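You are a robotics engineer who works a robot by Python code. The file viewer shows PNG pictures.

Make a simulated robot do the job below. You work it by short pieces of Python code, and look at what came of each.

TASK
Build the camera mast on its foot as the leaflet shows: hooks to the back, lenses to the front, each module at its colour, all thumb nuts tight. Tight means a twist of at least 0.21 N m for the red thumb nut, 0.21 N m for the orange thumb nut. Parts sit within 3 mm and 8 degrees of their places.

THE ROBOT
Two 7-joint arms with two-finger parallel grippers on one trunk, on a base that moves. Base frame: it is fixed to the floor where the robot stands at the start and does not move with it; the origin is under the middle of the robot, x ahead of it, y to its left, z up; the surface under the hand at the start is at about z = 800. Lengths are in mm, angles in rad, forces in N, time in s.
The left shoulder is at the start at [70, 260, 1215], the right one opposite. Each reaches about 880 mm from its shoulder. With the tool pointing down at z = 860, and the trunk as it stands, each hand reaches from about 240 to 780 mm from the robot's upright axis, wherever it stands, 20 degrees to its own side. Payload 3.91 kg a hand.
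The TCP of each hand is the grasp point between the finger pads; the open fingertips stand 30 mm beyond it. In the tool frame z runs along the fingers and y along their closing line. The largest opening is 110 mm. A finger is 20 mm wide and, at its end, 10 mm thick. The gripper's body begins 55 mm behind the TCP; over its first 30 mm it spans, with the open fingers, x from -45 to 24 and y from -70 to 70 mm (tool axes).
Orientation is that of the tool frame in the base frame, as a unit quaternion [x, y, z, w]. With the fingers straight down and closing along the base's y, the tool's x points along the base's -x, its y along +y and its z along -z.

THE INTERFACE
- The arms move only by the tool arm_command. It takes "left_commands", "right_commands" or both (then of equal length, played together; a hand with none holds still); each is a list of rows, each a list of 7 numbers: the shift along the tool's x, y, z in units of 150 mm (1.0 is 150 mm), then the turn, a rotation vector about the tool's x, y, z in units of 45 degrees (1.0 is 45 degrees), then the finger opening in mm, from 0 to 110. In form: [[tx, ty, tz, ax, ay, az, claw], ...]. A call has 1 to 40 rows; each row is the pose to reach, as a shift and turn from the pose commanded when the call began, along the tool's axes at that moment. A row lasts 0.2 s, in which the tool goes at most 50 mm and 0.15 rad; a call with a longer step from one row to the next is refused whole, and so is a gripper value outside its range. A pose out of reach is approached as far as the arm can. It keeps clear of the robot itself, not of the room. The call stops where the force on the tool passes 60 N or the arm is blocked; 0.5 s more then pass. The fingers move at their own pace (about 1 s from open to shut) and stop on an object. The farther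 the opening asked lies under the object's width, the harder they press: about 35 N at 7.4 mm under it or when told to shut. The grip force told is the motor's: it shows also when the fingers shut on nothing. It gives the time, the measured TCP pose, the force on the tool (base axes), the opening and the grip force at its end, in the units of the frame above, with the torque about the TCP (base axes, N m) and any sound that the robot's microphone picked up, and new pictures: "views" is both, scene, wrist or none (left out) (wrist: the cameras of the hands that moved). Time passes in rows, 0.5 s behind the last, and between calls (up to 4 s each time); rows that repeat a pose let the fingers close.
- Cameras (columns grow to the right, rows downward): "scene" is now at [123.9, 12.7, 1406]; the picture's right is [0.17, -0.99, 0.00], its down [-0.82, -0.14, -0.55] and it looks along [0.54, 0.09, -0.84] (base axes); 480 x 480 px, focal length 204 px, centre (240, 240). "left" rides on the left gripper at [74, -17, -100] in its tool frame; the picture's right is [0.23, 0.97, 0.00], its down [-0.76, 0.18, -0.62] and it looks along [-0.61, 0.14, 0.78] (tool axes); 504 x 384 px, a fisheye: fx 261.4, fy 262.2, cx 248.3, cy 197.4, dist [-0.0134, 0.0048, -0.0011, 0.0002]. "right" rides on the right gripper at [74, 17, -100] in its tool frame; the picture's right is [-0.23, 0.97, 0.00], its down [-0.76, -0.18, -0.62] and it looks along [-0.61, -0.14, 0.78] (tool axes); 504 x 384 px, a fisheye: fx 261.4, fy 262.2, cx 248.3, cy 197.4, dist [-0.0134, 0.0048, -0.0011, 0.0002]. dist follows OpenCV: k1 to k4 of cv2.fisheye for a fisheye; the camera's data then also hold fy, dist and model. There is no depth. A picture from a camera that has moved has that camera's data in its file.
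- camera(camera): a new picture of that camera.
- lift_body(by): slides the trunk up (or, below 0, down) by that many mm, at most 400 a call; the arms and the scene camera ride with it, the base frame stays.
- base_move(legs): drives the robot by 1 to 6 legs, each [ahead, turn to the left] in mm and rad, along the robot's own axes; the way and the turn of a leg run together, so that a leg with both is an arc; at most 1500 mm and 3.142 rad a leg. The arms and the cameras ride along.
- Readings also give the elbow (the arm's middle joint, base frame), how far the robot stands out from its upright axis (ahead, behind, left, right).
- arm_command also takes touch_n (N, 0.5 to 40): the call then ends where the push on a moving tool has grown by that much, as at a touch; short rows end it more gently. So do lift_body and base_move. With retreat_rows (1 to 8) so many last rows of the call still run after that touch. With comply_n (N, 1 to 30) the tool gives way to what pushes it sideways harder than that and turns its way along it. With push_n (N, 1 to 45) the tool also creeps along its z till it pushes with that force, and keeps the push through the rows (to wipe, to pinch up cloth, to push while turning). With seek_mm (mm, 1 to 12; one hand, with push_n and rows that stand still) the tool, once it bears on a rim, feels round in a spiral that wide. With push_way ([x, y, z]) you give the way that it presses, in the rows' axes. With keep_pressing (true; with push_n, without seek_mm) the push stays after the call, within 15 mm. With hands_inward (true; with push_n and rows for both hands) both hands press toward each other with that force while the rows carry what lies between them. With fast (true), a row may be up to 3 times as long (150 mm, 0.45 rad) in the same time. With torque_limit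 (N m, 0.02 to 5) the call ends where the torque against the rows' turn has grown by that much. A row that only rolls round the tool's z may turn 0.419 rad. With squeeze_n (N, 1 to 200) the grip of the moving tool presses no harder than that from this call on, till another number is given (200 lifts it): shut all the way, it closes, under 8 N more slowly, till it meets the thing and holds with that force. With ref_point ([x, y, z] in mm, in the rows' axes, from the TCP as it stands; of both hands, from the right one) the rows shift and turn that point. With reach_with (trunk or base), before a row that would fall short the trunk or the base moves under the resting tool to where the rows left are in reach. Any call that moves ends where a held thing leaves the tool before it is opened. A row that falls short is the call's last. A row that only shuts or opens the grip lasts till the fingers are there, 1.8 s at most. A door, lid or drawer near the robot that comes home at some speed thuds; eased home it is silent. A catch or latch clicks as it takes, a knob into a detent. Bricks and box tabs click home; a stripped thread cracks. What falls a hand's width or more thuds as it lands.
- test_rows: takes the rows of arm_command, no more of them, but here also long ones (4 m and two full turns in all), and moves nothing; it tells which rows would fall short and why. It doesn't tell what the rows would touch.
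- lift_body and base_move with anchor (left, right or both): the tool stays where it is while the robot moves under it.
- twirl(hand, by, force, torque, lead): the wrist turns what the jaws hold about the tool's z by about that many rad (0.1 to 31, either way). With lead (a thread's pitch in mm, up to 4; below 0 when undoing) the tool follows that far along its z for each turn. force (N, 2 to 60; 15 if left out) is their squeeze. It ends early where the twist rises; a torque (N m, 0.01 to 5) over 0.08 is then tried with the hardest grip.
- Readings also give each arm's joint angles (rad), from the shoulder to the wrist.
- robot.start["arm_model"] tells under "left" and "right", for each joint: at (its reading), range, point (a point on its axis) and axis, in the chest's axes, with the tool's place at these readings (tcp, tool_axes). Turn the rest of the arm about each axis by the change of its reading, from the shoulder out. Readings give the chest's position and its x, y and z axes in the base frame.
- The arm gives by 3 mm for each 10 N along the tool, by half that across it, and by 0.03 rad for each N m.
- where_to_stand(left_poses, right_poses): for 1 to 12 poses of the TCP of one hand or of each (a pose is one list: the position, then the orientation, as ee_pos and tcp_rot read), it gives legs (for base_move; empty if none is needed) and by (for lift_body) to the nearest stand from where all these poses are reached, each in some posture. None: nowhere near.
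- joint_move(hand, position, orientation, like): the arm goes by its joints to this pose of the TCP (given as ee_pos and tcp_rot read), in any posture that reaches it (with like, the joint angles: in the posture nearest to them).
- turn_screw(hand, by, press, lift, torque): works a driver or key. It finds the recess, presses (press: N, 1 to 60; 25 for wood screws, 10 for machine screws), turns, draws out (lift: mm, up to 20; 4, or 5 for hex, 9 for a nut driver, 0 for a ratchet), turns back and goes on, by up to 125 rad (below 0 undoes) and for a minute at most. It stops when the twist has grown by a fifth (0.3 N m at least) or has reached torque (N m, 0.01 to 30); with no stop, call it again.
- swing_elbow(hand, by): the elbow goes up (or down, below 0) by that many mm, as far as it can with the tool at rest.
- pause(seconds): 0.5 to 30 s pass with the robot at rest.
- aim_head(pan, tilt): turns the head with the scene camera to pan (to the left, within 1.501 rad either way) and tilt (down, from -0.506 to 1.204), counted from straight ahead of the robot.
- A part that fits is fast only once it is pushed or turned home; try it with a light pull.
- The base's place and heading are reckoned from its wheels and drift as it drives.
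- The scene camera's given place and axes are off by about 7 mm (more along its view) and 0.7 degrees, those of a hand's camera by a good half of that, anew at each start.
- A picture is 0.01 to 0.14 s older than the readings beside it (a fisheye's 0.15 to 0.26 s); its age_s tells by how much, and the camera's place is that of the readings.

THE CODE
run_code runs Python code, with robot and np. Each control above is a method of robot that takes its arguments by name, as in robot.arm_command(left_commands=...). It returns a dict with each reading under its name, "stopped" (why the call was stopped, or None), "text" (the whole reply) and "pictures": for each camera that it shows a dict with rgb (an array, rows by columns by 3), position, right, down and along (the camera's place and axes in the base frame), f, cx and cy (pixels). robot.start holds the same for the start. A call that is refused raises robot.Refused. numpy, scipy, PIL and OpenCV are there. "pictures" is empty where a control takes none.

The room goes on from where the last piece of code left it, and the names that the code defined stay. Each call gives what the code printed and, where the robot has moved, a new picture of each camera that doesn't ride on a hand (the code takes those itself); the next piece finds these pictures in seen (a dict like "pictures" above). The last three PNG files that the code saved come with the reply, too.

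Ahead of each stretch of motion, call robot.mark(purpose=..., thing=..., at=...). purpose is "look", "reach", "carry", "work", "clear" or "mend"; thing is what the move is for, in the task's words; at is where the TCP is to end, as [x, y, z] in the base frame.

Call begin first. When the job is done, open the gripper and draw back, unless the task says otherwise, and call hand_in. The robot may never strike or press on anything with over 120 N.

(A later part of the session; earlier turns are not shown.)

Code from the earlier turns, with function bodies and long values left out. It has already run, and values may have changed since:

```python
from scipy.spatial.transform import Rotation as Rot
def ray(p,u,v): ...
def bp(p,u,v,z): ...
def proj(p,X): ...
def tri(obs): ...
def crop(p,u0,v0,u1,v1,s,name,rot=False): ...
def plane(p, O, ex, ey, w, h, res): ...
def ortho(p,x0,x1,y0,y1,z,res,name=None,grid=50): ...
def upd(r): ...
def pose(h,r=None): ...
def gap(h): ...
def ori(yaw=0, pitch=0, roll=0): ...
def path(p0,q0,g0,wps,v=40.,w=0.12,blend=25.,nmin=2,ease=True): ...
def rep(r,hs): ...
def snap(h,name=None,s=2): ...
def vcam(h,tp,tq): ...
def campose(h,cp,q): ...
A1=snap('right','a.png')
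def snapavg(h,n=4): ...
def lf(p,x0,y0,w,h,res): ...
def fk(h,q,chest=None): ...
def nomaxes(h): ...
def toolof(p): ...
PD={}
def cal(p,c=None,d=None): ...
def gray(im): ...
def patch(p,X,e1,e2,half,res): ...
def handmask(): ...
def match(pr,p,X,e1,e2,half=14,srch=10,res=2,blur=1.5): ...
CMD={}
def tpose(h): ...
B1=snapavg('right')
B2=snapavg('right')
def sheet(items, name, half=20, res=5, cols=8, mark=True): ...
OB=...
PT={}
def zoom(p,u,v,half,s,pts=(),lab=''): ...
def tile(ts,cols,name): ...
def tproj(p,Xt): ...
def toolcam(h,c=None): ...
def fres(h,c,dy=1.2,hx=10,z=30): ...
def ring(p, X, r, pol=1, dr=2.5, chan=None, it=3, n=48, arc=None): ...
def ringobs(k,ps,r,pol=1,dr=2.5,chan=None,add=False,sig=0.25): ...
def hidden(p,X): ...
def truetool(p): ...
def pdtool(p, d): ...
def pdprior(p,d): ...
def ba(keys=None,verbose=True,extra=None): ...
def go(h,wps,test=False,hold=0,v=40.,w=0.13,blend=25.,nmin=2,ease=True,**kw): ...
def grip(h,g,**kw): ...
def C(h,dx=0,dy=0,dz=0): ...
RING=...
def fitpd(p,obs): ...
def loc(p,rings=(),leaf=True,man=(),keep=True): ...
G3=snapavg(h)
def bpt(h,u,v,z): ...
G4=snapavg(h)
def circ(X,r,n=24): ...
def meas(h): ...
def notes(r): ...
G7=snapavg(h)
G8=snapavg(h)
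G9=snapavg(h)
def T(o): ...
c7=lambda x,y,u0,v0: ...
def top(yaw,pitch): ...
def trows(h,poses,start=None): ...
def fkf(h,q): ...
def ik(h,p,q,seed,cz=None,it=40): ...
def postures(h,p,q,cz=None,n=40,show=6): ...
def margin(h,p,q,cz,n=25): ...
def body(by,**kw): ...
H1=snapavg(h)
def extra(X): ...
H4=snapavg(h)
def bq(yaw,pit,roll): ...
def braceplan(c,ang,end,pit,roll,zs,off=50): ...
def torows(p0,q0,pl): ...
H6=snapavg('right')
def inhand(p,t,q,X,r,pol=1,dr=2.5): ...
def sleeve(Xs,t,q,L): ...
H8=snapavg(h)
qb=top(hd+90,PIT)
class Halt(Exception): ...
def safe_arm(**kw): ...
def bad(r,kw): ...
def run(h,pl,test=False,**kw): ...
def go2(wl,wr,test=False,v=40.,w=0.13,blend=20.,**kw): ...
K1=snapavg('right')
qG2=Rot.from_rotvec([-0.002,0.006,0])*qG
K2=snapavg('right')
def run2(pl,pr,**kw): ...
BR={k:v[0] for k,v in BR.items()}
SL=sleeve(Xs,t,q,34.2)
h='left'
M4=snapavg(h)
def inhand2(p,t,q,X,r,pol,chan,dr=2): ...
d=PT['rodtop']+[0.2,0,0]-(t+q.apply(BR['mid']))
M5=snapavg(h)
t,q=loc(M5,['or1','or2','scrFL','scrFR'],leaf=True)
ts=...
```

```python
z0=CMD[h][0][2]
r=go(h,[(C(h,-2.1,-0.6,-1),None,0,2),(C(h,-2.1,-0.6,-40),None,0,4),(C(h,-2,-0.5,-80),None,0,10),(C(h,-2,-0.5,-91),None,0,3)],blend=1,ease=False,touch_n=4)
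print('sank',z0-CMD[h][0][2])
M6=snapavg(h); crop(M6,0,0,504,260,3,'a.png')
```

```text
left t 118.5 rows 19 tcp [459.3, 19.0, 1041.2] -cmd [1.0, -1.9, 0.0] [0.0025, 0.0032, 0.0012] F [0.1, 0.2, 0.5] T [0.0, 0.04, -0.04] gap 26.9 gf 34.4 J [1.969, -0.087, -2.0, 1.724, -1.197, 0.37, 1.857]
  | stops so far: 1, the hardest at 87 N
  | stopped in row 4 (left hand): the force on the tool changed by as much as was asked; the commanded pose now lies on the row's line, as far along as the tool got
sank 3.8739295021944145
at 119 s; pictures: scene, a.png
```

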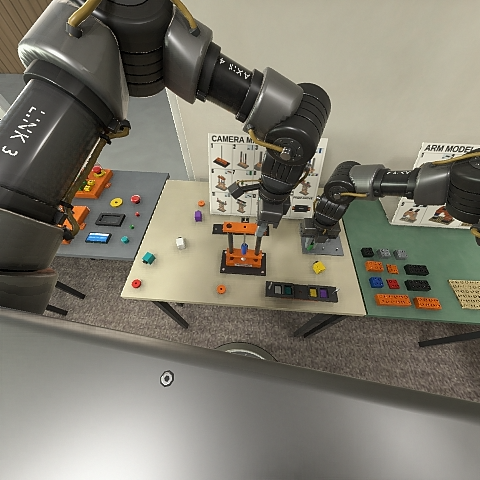

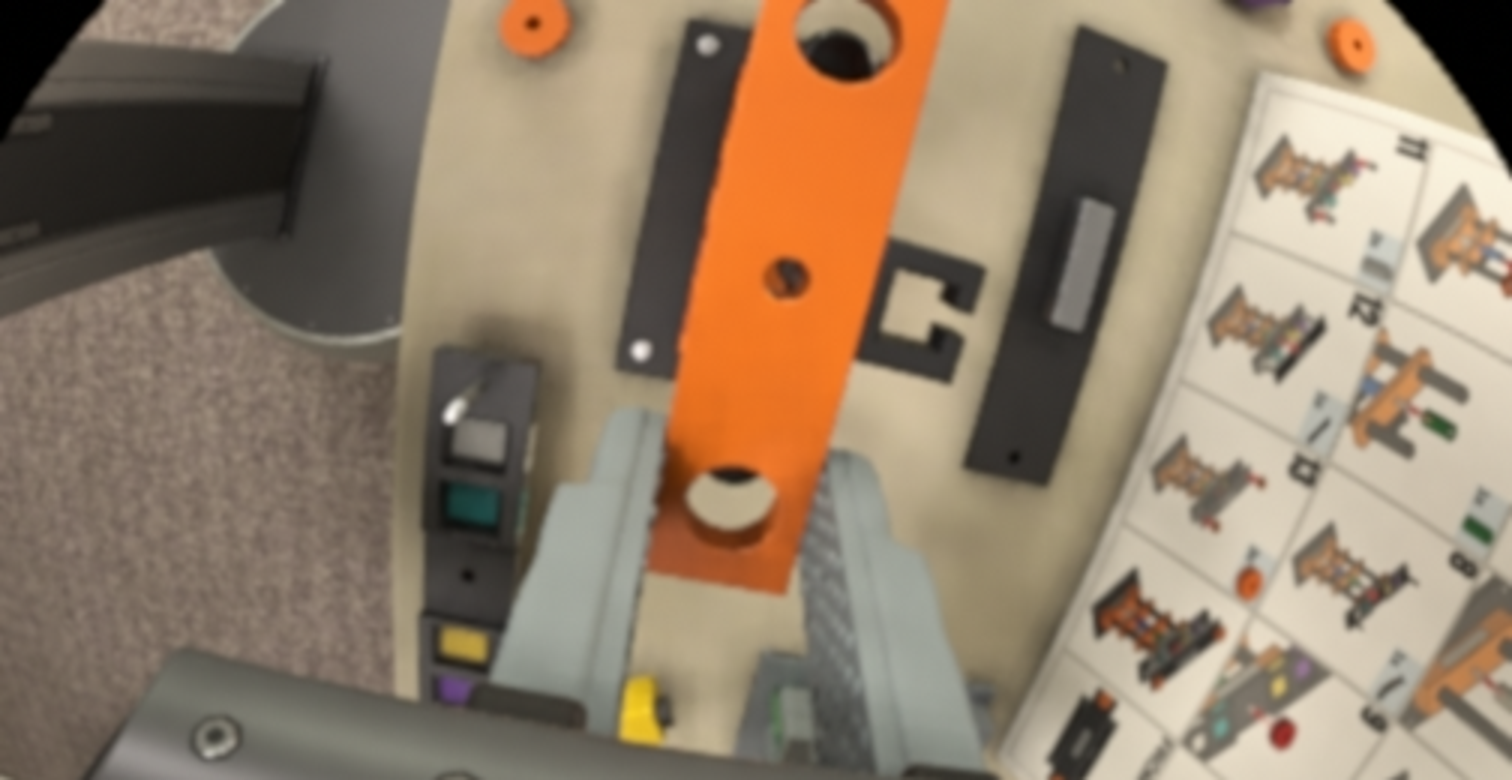

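```python
t,q=loc(M6,['or1','or2','scrFL','scrFR'],leaf=True)
print({k:inhand2(M6,t,q,t+q.apply(BR[k]),r,1,[1,0,0]) for k,r in(('far',8.2),('mid',3.3),('near',8.2))},BR)
for k,n in(('far','tL'),('mid','rodtop'),('near','tR')): print(k,t+q.apply(BR[k])-PT[n])
ts=[zoom(M6,262,88,15,12,proj(cal(M6),circ(PT['rodtop'],2,12))),zoom(M6,240,155,15,12,proj(cal(M6),circ(PT['tR'],7.8,24))),zoom(M6,280,14,15,12,proj(cal(M6),circ(PT['tL'],7.8,24)))]
ts+=[zoom(M5,262,88,15,12),zoom(M6,243,170,20,9),zoom(M5,243,170,20,9)]
tile(ts,3,'a.png')
```

```text
loc 48 23 med 0.16 {'or1': 0.1, 'or2': 0.0, 'scrFL': 0.0, 'scrFR': 0.0} true [ 459.4   18.4 1041.7] true-read [ 0.5 -0.3 -0.1] true-cmd [ 1.1 -2.5  0.5] [0.0024, 0.0011, 0.0008]
{'far': (array([81.2, -0.4, 34.4]), np.float64(8.45), 0.11), 'mid': (array([38.8, -0.1, 28.6]), np.float64(3.53), 0.07), 'near': (array([-2.8, -0.1, 22.6]), np.float64(8.18), 0.12)} {'far': array([80.8, -0.5, 34.3]), 'mid': array([39.1, -0.3, 28.6]), 'near': array([-2.5, -0.2, 22.6]), 'up': array([ 0.1, -0. , -1. ])}
far [-2.8 -0.1 31.2]
mid [-2.4  0.1  9.2]
near [-1.8  0.3 31. ]
at 119 s; pictures: a.png
```

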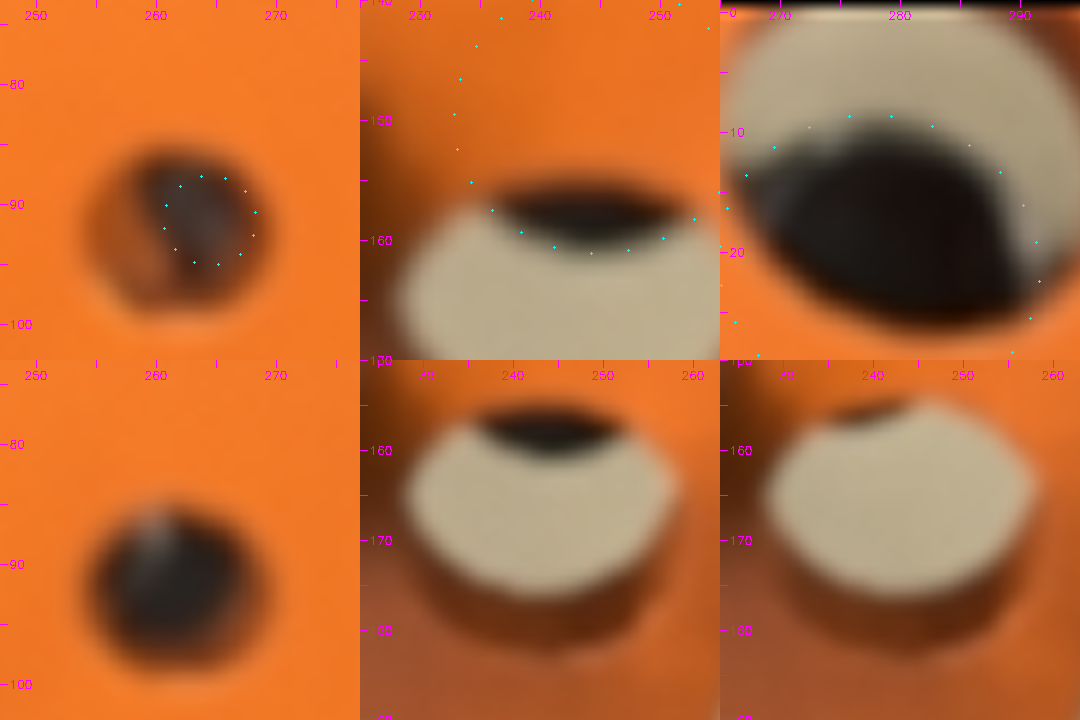

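```python
go(h,[(C(h,2.3,-0.1,1.0),None)],nmin=2)
M7=snapavg(h); t,q=loc(M7,['or1','or2','scrFL','scrFR'],leaf=True)
for k,n in(('far','tL'),('mid','rodtop'),('near','tR')): print(k,t+q.apply(BR[k])-PT[n])
```

```text
left t 119.2 rows 3 tcp [461.2, 18.0, 1042.8] -cmd [0.6, -2.8, 0.7] [0.001, 0.0041, 0.0009] F [-0.2, 0.6, -1.2] T [-0.01, 0.02, 0.02] gap 26.9 gf 34.5 J [1.97, -0.087, -2.0, 1.717, -1.197, 0.375, 1.85]
  | stops so far: 1, the hardest at 87 N
loc 49 23 med 0.23 {'or1': 0.1, 'or2': 0.3, 'scrFL': 0.0, 'scrFR': 0.3} true [ 460.7   18.  1043.1] true-read [-0.   0.1 -1.5] true-cmd [ 0.1 -2.8  0.9] [0.0013, 0.0049, 0.0002]
far [-1.5 -0.6 32.5]
mid [-1.2 -0.4 10.5]
near [-0.6 -0.2 32.3]
at 119 s; pictures: scene
```

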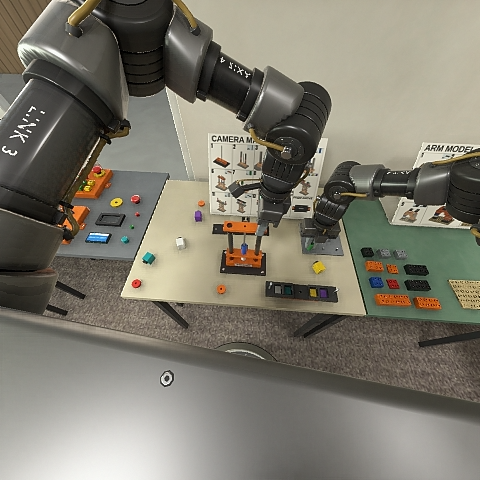

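```python
z0=CMD[h][0][2]; qb2=Rot.from_rotvec([0,0,-0.005])*qb
r=go(h,[(C(h,0.6,0.3,-2),qb2,0,2),(C(h,0.6,0.3,-37),None,0,4),(C(h,0.6,0.4,-78),None,0,10),(C(h,0.6,0.4,-89),None,0,3)],blend=1,ease=False,touch_n=4)
print('sank',z0-CMD[h][0][2])
M8=snapavg(h); crop(M8,0,0,504,260,3,'a.png')
```

```text
left t 124.4 rows 18 tcp [461.2, 17.8, 954.7] -cmd [0.1, -3.4, 0.4] [0.0025, 0.004, -0.0038] F [-0.1, 0.3, 0.6] T [0.08, -0.02, 0.03] gap 26.9 gf 34.9 J [1.792, -0.124, -2.089, 1.653, -1.15, 0.218, 1.829]
  | stops so far: 1, the hardest at 87 N
  | stopped in row 18 (left hand): the force on the tool changed by as much as was asked; the commanded pose now lies on the row's line, as far along as the tool got
sank 87.82857133218295
at 124 s; pictures: scene, a.png
```

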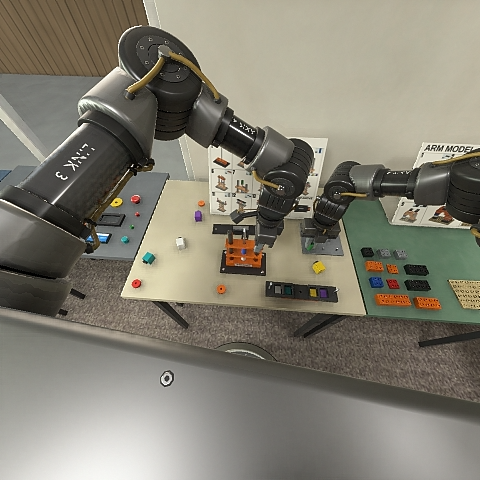

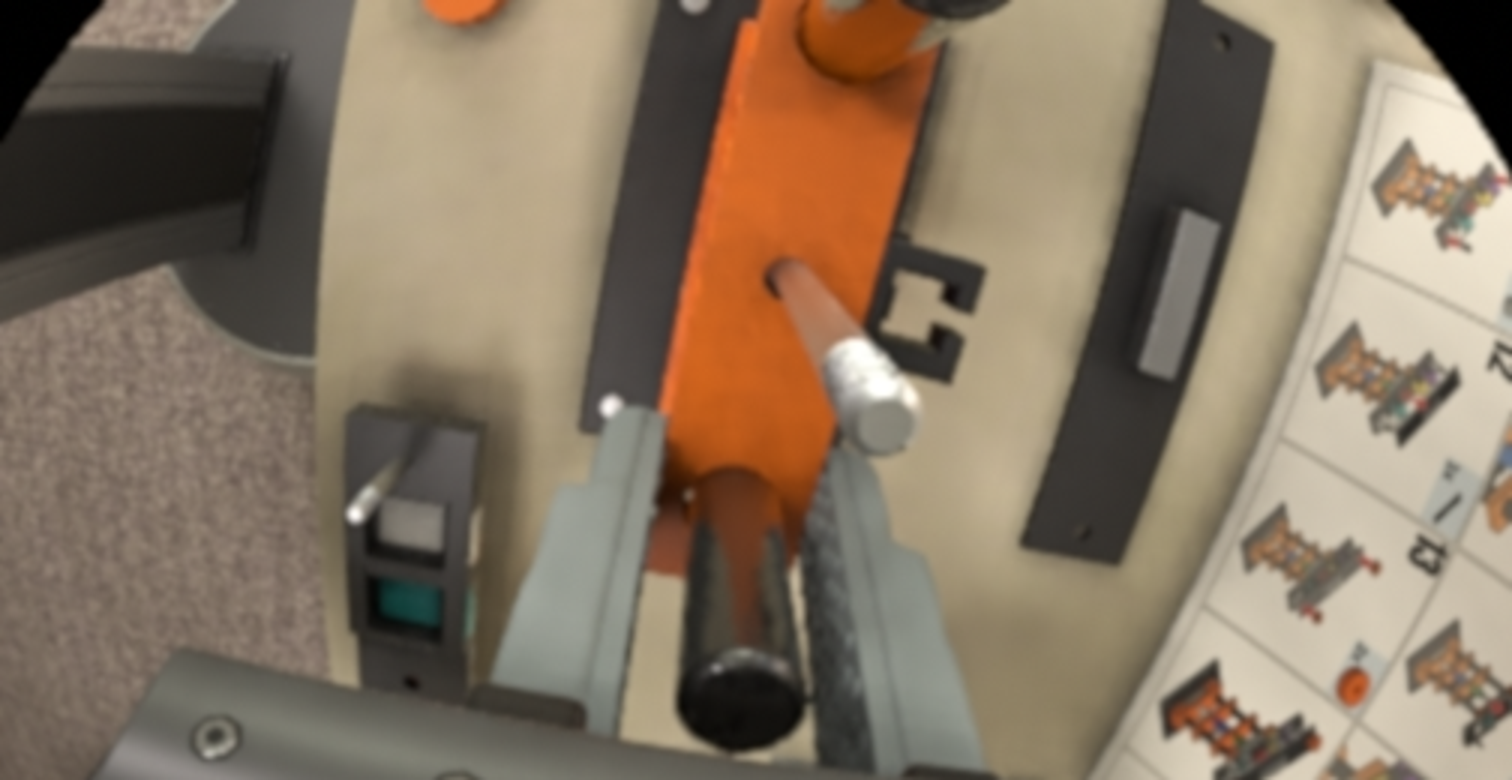

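```python
qN=top(50,0)
RING.pop('green',None)
hvG=PT['rodtop']+[1.0,-0.3,6]-qG2.apply(SL['bot']); print(hvG)
nr=np.r_[PT['red'][:2],807+30]
wl=[(C('left',0,0,95),None,40,32),((400,250,1040),top(70,3),44),(nr+[0,0,90],qN,46),(nr+[0,0,40],qN,46,25)]
wr=[(C('right',0,0,35),qG2,0,10),((545,-160,1000),qG2,0,30),(hvG+[20,-110,10],qG2),(hvG+[0,-12,4],qG2,0,30),(hvG,qG2,0,12)]
go2(wl,wr,test=True)
pl=path(*CMD['left'],40,wl,40,.13,20); pr=path(*CMD['right'],0,wr,40,.13,20); n=max(len(pl),len(pr))
pl=path(*CMD['left'],40,wl,40,.13,20,nmin=n); pr=path(*CMD['right'],0,wr,40,.13,20,nmin=n)
print([int(np.linalg.norm((x[0]-y[0])[:2])) for x,y in zip(pl,pr)])
```

```text
[ 459.4   61.  1060. ]
19 every row is in reach
[212, 212, 212, 216, 244, 278, 313, 347, 378, 390, 393, 393, 393, 396, 400, 399, 380, 371, 368]
at 124 s; pictures: scene
```

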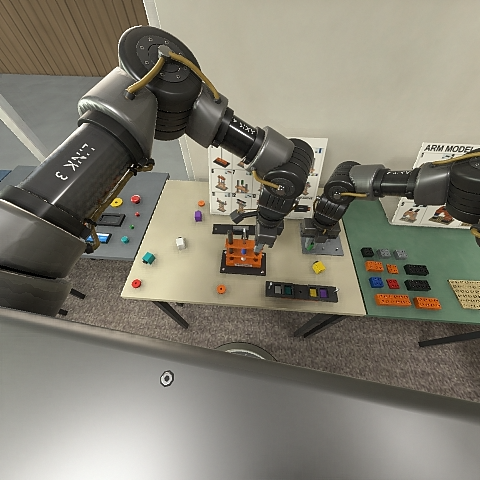

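```python
robot.mark(purpose='clear',thing='brace',at=wl[0][0].tolist())
grip('left',40)
robot.mark(purpose='carry',thing='green sleeve',at=(hvG-[0,0,82]).tolist())
go2(wl,wr)
h='right'
K4=snapavg(h); N1=snapavg('left'); crop(K4,0,0,504,260,3,'a.png'); crop(N1,0,0,504,260,3,'b.png')
t,q=loc(K4,['scrBR','scrBL','scrFR','scrFL','or1','red'],leaf=False)
print('bottom - rodtop',t+q.apply(SL['bot'])-PT['rodtop'],np.round(q.apply(SL['up']),4).tolist(),inhand(K4,t,q,t+q.apply(SL['top']),3.5,1,1.5),ring(K4,PT['tR'],7.8,0,1.5),ring(K4,PT['tL'],7.8,0,1.5))
tile([zoom(K4,245,140,50,9,proj(cal(K4),np.vstack([circ(PT['rodtop']-[0,0,z],3,8) for z in(15,40,76)]+[circ(t+q.apply(SL['bot']),8)])))],1,'c.png')
```

```text
left t 125.1 rows 1 tcp [461.6, 17.7, 954.6] -cmd [0.4, -3.5, 0.3] [0.0024, 0.0038, -0.0039] F [-0.6, 0.5, -0.2] T [0.03, 0.02, 0.01] gap 40.0 gf 0.0 J [1.792, -0.124, -2.089, 1.651, -1.15, 0.218, 1.827]
  | stops so far: 1, the hardest at 87 N
left t 129.6 rows 19 tcp [316.3, 396.1, 876.8] -cmd [1.3, -4.1, -0.2] [0.0008, 0.0042, 0.0008] F [0.3, 0.3, 0.5] gap 46.5 J [1.529, 1.154, -2.124, 2.283, -1.114, -0.384, 0.346]
right t 129.6 rows 19 tcp [460.1, 59.1, 1062.1] -cmd [0.7, -1.9, 2.1] [0.0014, -0.0016, 0.0033] F [-0.4, -0.4, 1.1] gap 14.9 J [1.948, -0.166, -1.892, 1.587, -1.178, 0.37, 0.096]
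  | stops so far: 1, the hardest at 87 N
loc 51 5 med 0.33 {'scrBR': 0.3, 'scrBL': 0.1, 'scrFL': 3.3, 'or1': 1.9, 'red': 0.1} true [ 459.1   59.  1062.3] true-read [ 0.2  0.2 -0.5] true-cmd [-0.3 -2.1  2.3] [0.0029, -0.0019, 0.0019]
bottom - rodtop [ 0.7 -2.2  8.3] [-0.0011, -0.0014, 1.0] (array([-0.9,  0.2, 10. ]), np.float64(3.85), 0.08) (array([460.6,  18.3, 988. ]), np.float64(7.84625211574269), 0.27068972835909744) (array([453.5, 102.3, 988. ]), np.float64(7.698913758143808), 0.15125919561750312)
at 130 s; pictures: scene, a.png, b.png, c.png
```

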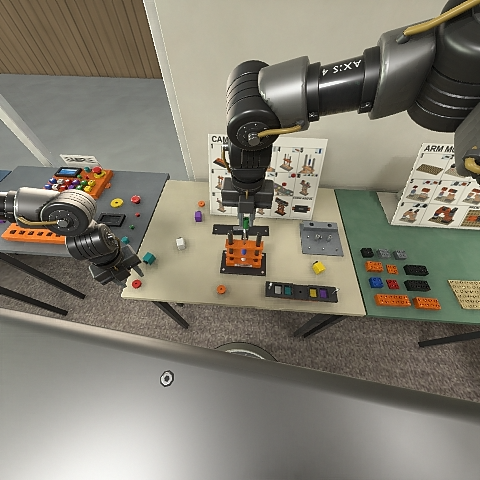

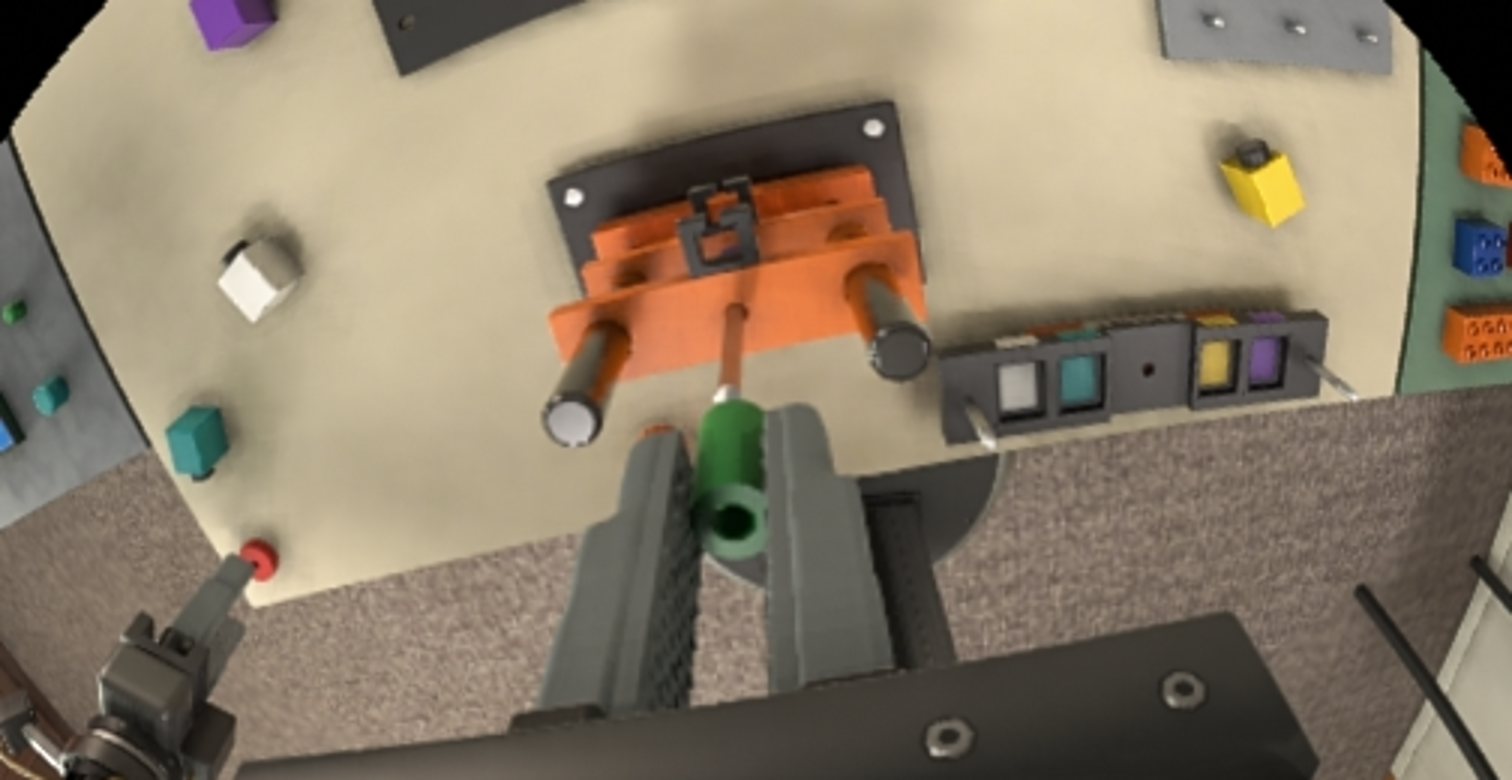

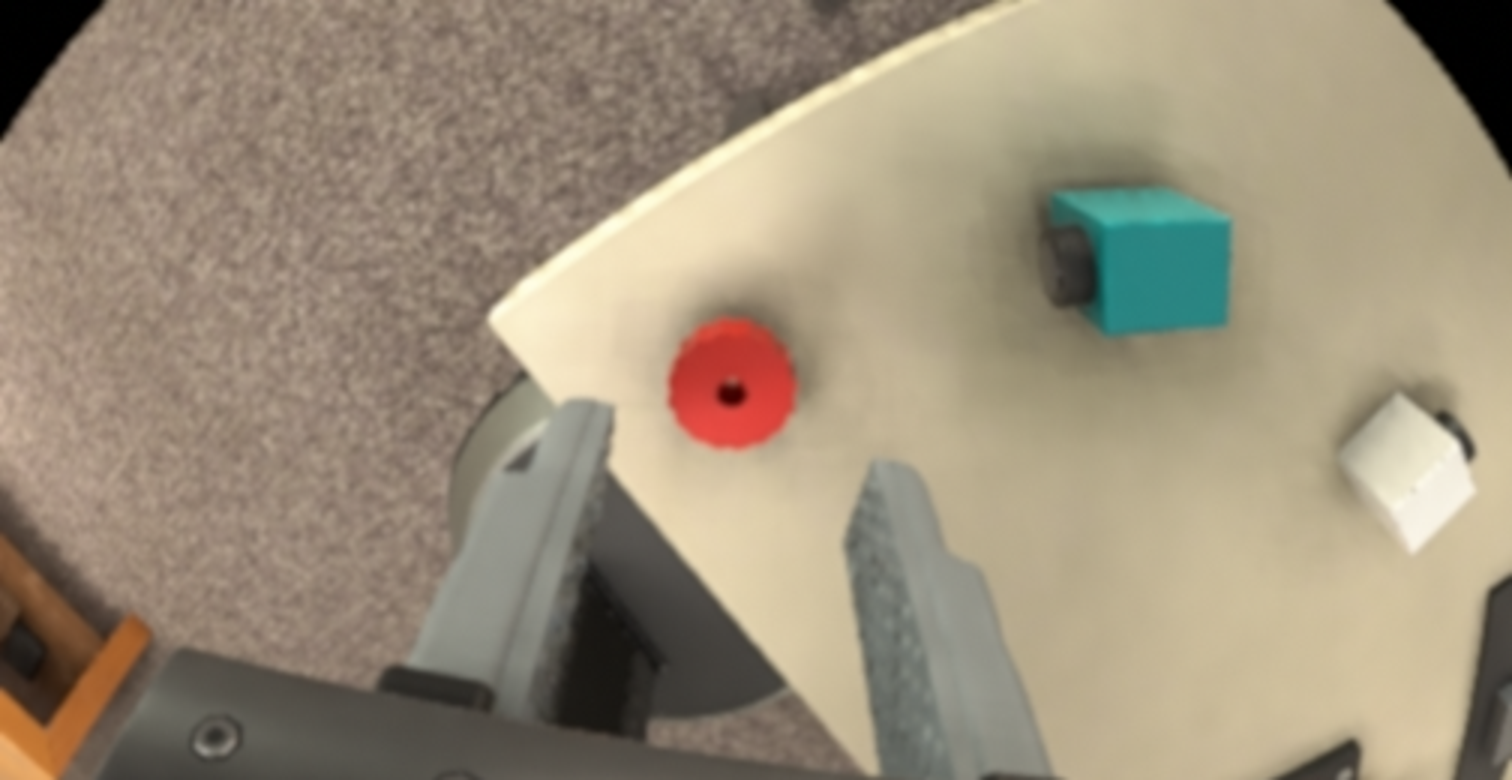

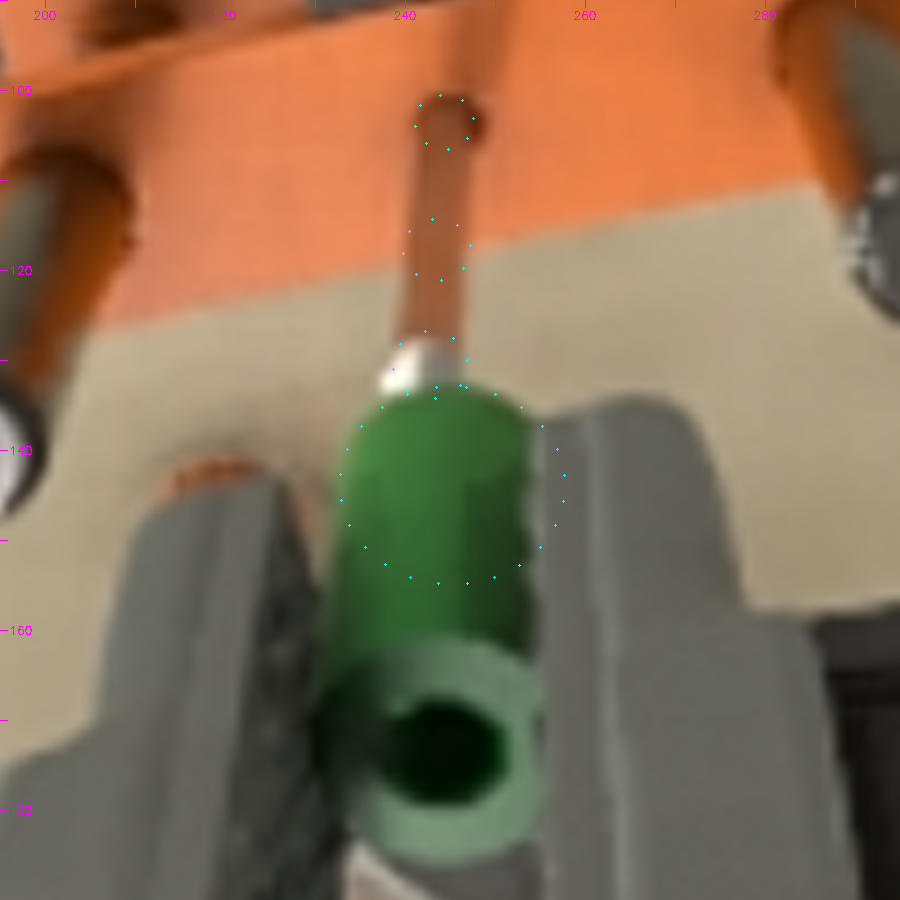

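```python
go(h,[(C(h,-0.6,2.1,-5),None)],nmin=2)
K5=snapavg(h); t,q=loc(K5,['scrBR','scrBL','red'],leaf=False,keep=False)
e=t+q.apply(SL['bot'])-PT['rodtop']; print('bottom - rodtop',e,ring(K5,PT['tR'],7.8,0,1.5),ring(K5,PT['tL'],7.8,0,1.5))
if np.hypot(*e[:2])>1.6: raise Halt('off')
z0=CMD[h][0][2]; s=-0.6*e
r=go(h,[(C(h,s[0],s[1],-2),None,0,2),(C(h,s[0],s[1],-14),None,0,4),(C(h,s[0],s[1],-72),None,0,10),(C(h,s[0],s[1],-83),None,0,3)],blend=1,ease=False,touch_n=6)
print('sank',z0-CMD[h][0][2])
K6=snapavg(h); crop(K6,0,0,504,260,3,'a.png')
```

```text
right t 130.7 rows 3 tcp [459.3, 61.9, 1056.2] -cmd [0.5, -1.2, 1.2] [0.0019, -0.0017, 0.0041] F [-0.3, -0.8, 0.5] T [-0.01, -0.02, -0.01] gap 14.9 gf 35.1 J [1.939, -0.175, -1.895, 1.581, -1.175, 0.363, 0.098]
  | stops so far: 1, the hardest at 87 N
loc 53 3 med 0.1 {'scrBR': 0.1, 'scrBL': 0.0, 'red': 0.2} true [ 458.7   61.3 1055.9] true-read [-0.1 -0.2  0.5] true-cmd [-0.1 -1.8  0.9] [0.005, -0.0003, 0.0007]
bottom - rodtop [0.3 0.2 1.9] (array([461.6,  18.6, 988. ]), np.float64(7.854945836924196), 0.16798819627959238) (array([452.9, 102.9, 988. ]), np.float64(6.244180196791635), 0.0664981745446318)
right t 135.1 rows 14 tcp [458.9, 62.0, 978.3] -cmd [0.2, -0.9, 0.6] [0.0006, -0.002, 0.0042] F [1.2, -2.5, 1.0] T [-0.04, -0.01, 0.0] gap 14.9 gf 34.7 J [1.789, -0.204, -1.983, 1.543, -1.121, 0.23, 0.082]
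  | stops so far: 1, the hardest at 87 N
  | stopped in row 14 (right hand): the force on the tool changed by as much as was asked; the commanded pose now lies on the row's line, as far along as the tool got
sank 77.29786628319494
at 135 s; pictures: scene, a.png
```

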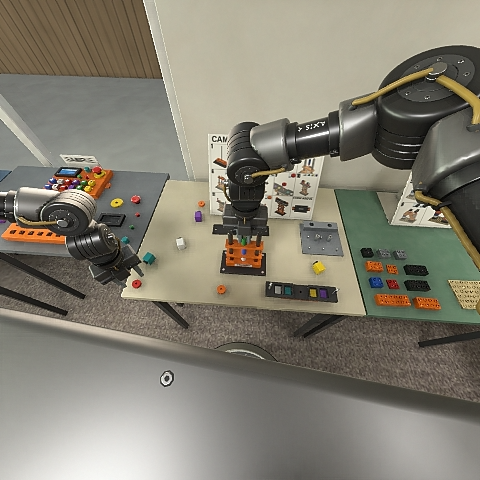

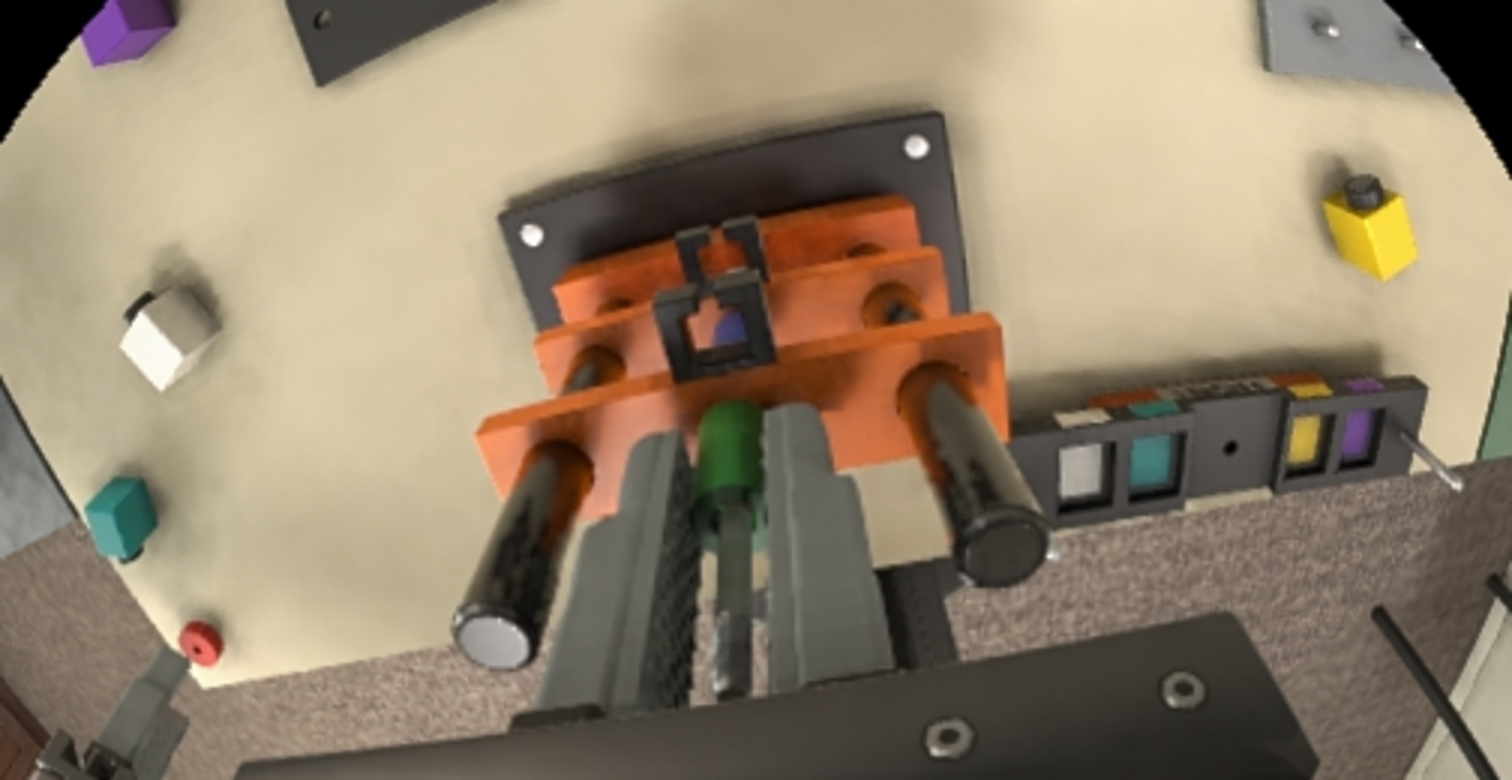

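```python
t,q=loc(K6,['scrBR','scrBL','red'],leaf=False,keep=False)
Xb,rb,e=ring(K6,PT['barhole'],3.2,1,2.5); print(Xb,rb,e,PT['barhole'])
print(ring(K6,PT['tR'],7.8,0,1.5),ring(K6,PT['tL'],6.3,-1,1.5))
qB=ori(-265.5)
bh=np.r_[Xb[:2],0]
wp=[(C(h,0,0,75),None,23,30),((420,-40,1045),ori(-215),50),(bh+[0,0,935],qB,64),(bh+[0,0,895],qB,64,25)]
pl=path(*CMD[h],23,wp,40,.13,20)
print(trows(h,[(p,q) for p,q,g in pl]+[(bh+[0,0,835],qB),(bh+[0,0,930],qB),(np.array([400,-120,1000.]),ori(-200)),(np.array([420,-70,1060.]),ori(-140)),(np.array([457,61,1055.]),ori(-84.5)),(np.array([457,61,1000.]),ori(-84.5))]))
robot.mark(purpose='clear',thing='green sleeve',at=wp[0][0].tolist())
grip(h,23)
robot.mark(purpose='reach',thing='bar',at=(bh+[0,0,835]).tolist())
go(h,wp,blend=20)
K7=snapavg(h); crop(K7,0,0,504,260,3,'a.png')
```

```text
loc 54 3 med 0.1 {'scrBR': 0.2, 'scrBL': 0.1, 'red': 0.1} true [457.8  61.8 977.3] true-read [-0.3 -0.3  0.6] true-cmd [-0.9 -1.2 -0.4] [0.0029, -0.0007, 0.0014]
[ 377.4 -136.   823.8] 3.280336873243989 0.06566891559487908 [ 376.8 -134.2  823.8]
(array([461. ,  18.6, 988. ]), np.float64(7.461414945513259), 0.2972912125078375) (array([452.1, 103.2, 988. ]), np.float64(6.038226478494117), 0.08277024088238871)
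every row is in reach
right t 135.6 rows 1 tcp [457.3, 62.4, 978.1] -cmd [-1.3, -0.6, 0.5] [0.0018, -0.0011, 0.0051] F [-0.3, 0.4, 0.2] T [0.02, 0.02, 0.02] gap 22.6 gf 0.1 J [1.787, -0.204, -1.981, 1.546, -1.121, 0.229, 0.086]
  | stops so far: 1, the hardest at 87 N
right t 140.0 rows 19 tcp [377.7, -137.2, 896.1] -cmd [0.3, -1.2, 1.1] [-0.0001, -0.0024, 0.002] F [0.6, -0.1, 0.2] T [0.01, 0.03, -0.02] gap 64.0 gf 0.1 J [1.557, 0.298, -2.012, 2.161, -1.201, -0.255, 1.737]
  | stops so far: 1, the hardest at 87 N
at 140 s; pictures: scene, a.png
```

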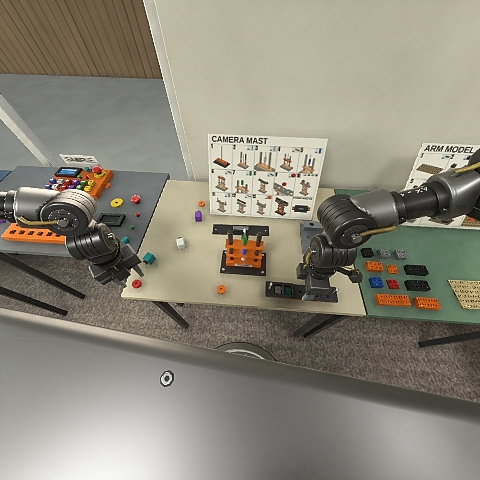

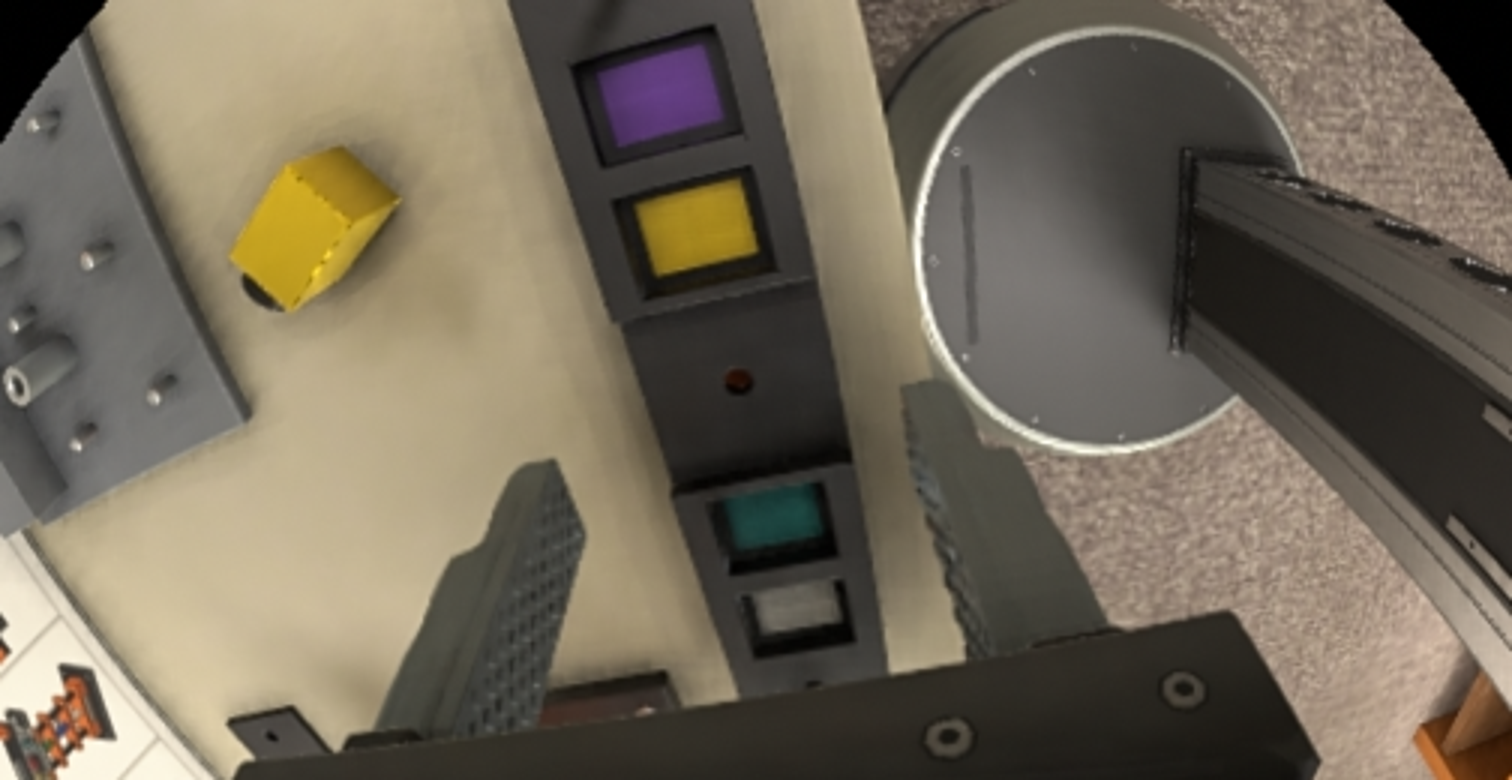

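```python
OB['yfl']=[(G3,425,103.7),(G4,460.7,62.5),(G8,412,62.3),(G9,427,70.5),(B1,153.5,130),(B2,264,202),(G7,222.5,206.3),(A1,151.5,42.7)]
OB['yfr']=[(G3,436,97),(G4,471.3,56.3),(G8,424.5,53.3),(G9,441.5,62),(B1,165,139.3),(B2,277.3,193.7),(G7,233,198.3),(A1,143,54.3)]
OB['ybr']=[(G3,441,112),(G4,476.5,74.5),(G8,433,73.5),(B1,154.3,151.3),(B2,288,205.5),(G7,246.5,209.5),(A1,128,44.3)]
OB['ybl']=[(G3,430.7,119.3),(G4,466.5,81.7),(G8,420.7,82.3),(G9,435.5,93),(B1,143,142.7),(B2,276,213.3),(G7,235.5,217),(A1,137,33)]
for k in('yfl','yfr','ybr','ybl'): PT[k]=T([o[:3] for o in OB[k]])[0]; print(k,PT[k],proj(cal(K7),PT[k]))
ringobs('covR',[K1,K2,H1,H6,H8,G7,B2],3.2,dr=2.5); ringobs('covL',[G3,G8,G9,K4,K6,H8,H4],3.2,dr=2.5)
for k in('covR','covL'): PT[k],e=T([o[:3] for o in OB[k]]); print(k,PT[k],e)
tile([zoom(K7,105,76,35,8)],1,'b.png')
t,q=loc(K7,['covR'],leaf=False,man=[('yfl',96.7,103.5),('yfr',76.3,86),('ybr',96.3,54),('ybl',117,74.5),('sp1',4.7,128.5),('covR',90,245)],keep=False)
ortho(cal(K7),340,420,-250,-20,828,6,'a.png',10)
```

```text
yfl [ 483.5 -181.4  832.2] [ 95.6 104.2]
yfr [ 495.8 -201.6  831.9] [75.4 84.9]
ybr [ 470.5 -217.7  831.3] [95.1 53.9]
ybl [ 458.2 -197.4  832.3] [116.3  74.8]
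   covR 41 [614.   -1.7 803.3] 3.4 0.1
   covR 43 [613.9  -1.7 803.3] 3.43 0.09
   covR 19 [615.2  -1.1 803.3] 3.05 0.09
   covR 25 [615.4  -0.4 803.3] 3.0 0.21
   covR 34 [614.6  -2.6 803.3] 4.94 0.09
   covR 16 [614.   -1.7 803.3] 3.01 0.1
   covR 8 [614.2  -2.4 803.3] 3.36 0.15
   covL 12 [587.3 196.  803.2] 3.35 0.12
   covL 17 [587.3 195.9 803.2] 3.25 0.1
   covL 18 [587.3 195.9 803.2] 3.42 0.13
   covL 51 [588.2 196.3 803.2] 3.33 0.11
   covL 54 [587.4 195.4 803.2] 3.62 0.15
   covL 34 [588.1 196.4 803.2] 2.63 0.19
   covL 22 [589.1 196.6 803.2] 2.4 0.29
covR [614.4  -2.7 804.5] [0.3, 0.5, 0.2, 0.4, 0.2, 0.1, 0.2]
covL [587.5 195.3 804.8] [0.1, 0.4, 0.4, 0.4, 0.6, 0.2, 0.5]
loc 55 7 med 0.38 {'yfl': 0.7, 'yfr': 1.3, 'ybr': 0.4, 'ybl': 0.3, 'sp1': 1.0, 'covR': 0.1} true [ 377.9 -137.2  895.9] true-read [ 0.5 -0.4  0.4] true-cmd [ 0.5 -1.2  0.9] [-0.0009, -0.0008, 0.004]
at 140 s; pictures: b.png, a.png
```

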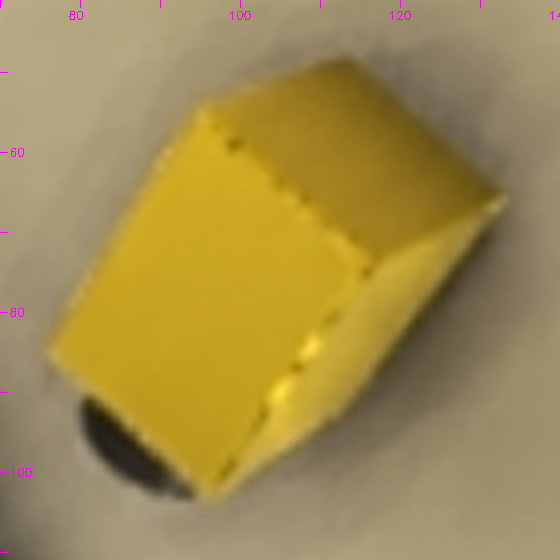

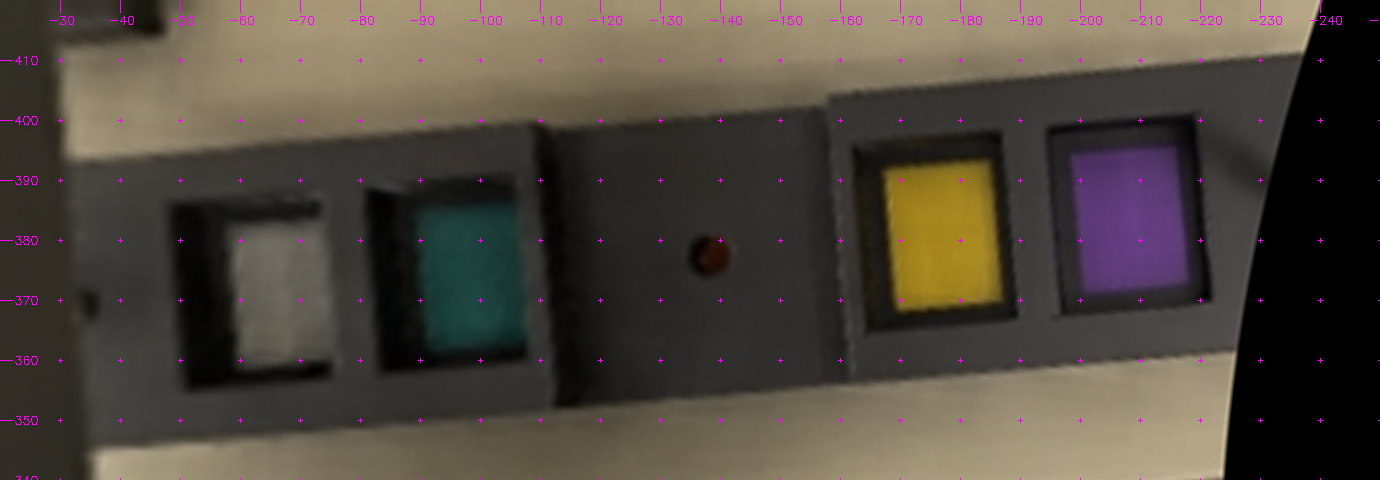

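```python
Xb,rb,e=ring(K7,np.r_[Xb[:2],823.8],3.3,1,2,chan=[0,1,1]); print(Xb,rb,e)
PT['barhole']=Xb.copy(); OB['barhole']=[]
qB=ori(-265.0-0.2); bias=t-CMD[h][0]
g=np.r_[Xb[:2],836.5]-bias
go(h,[(g+[0,0,22],qB,62),(g,qB,60,14)],v=25,blend=5)
grip(h,0)
K8=snapavg(h); PD[K8['id']]=PD[K7['id']].copy(); crop(K8,0,0,504,260,3,'a.png')
print([proj(cal(K8),PT[k]) for k in('yfl','yfr','ybr','ybl')])
tile([zoom(K8,55,88,40,8,[proj(cal(K8),PT[k]) for k in('yfl','yfr','ybr','ybl')])],1,'b.png')
```

```text
[ 377.6 -136.4  823.8] 3.492497369773812 0.050713156281594785
right t 141.5 rows 6 tcp [378.2, -135.3, 836.8] -cmd [1.2, -0.1, 1.1] [-0.0015, -0.0009, 0.005] F [-0.6, -0.3, -1.2] T [0.0, 0.0, -0.01] gap 60.5 gf 0.0 J [1.433, 0.281, -2.077, 2.019, -1.127, -0.351, 1.606]
  | stops so far: 1, the hardest at 87 N
right t 142.6 rows 1 tcp [377.7, -135.3, 836.5] -cmd [0.7, -0.1, 0.9] [-0.0016, 0.0008, 0.0056] F [-1.2, -1.0, 1.0] T [0.13, -0.02, 0.06] gap 47.5 gf 34.6 J [1.431, 0.281, -2.077, 2.019, -1.127, -0.349, 1.604]
  | stops so far: 1, the hardest at 87 N
[array([ 47.5, 136.5]), array([ 22.7, 111.5]), array([40.4, 70.9]), array([66.8, 98.8])]
at 143 s; pictures: scene, a.png, b.png
```

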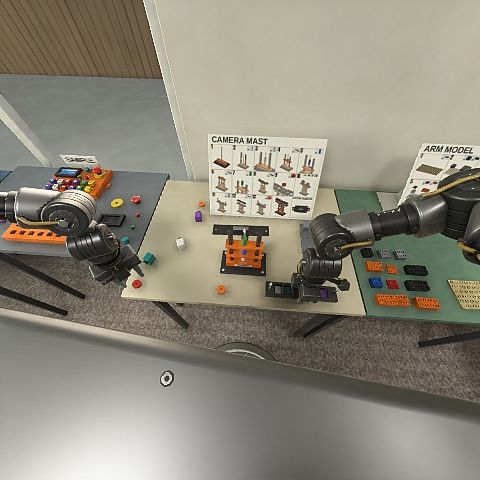

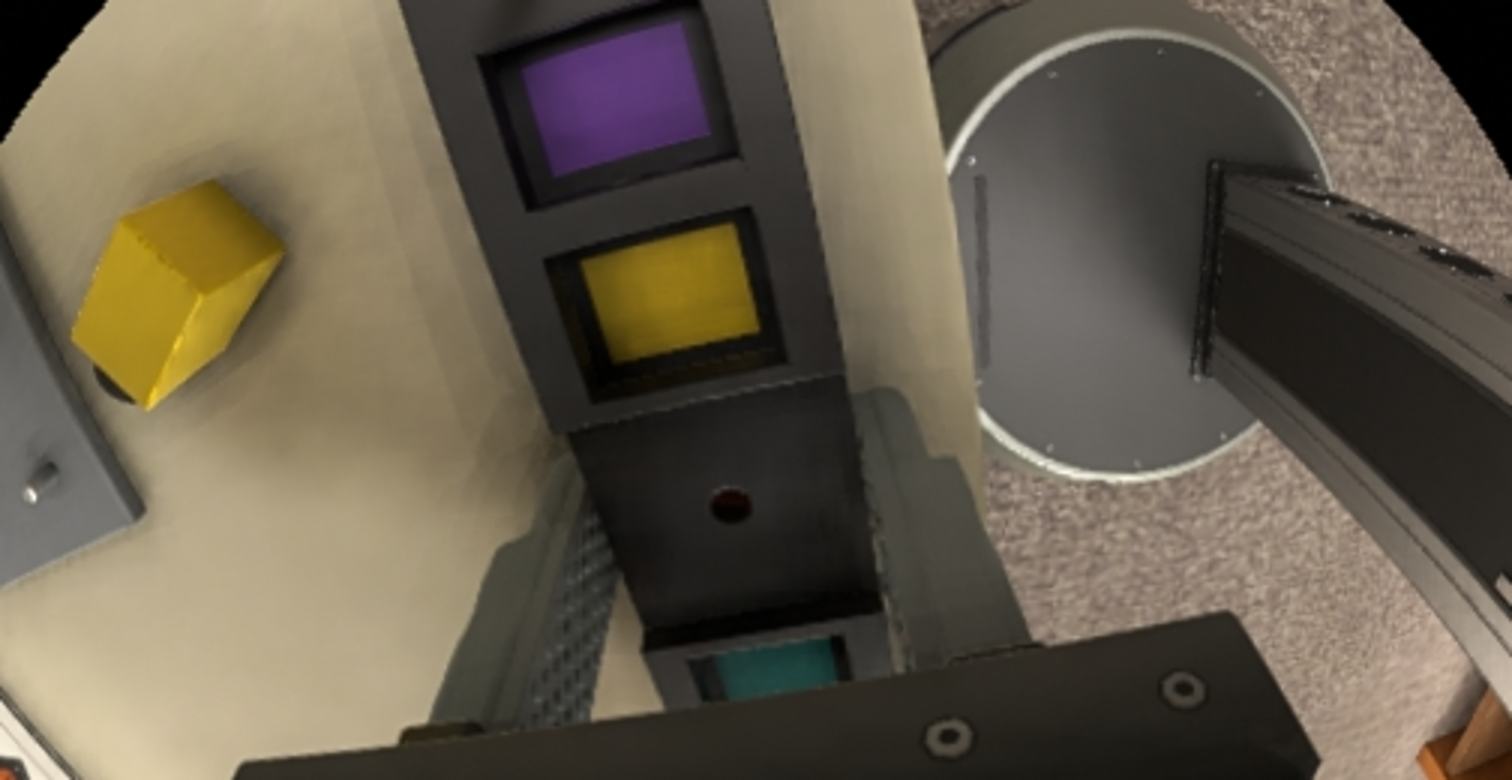

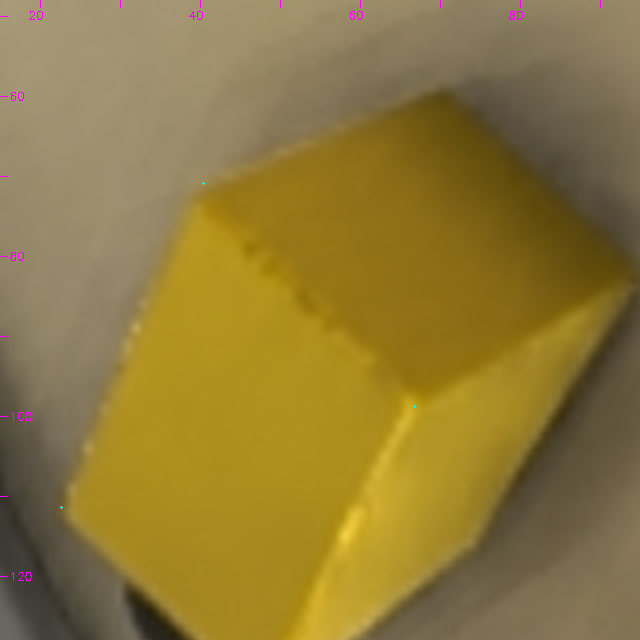

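```python
def enh(p,g=0.55):
    o=dict(p); o['rgb']=(np.clip((p['rgb']/255.)*1.5,0,1)**g*255).astype(np.uint8); return o
tile([zoom(enh(K8),215,70,75,6),zoom(enh(K7),225,55,50,9)],2,'a.png')
tile([zoom(enh(K7),260,185,40,10)],1,'b.png')
```

```text
at 143 s; pictures: a.png, b.png
```

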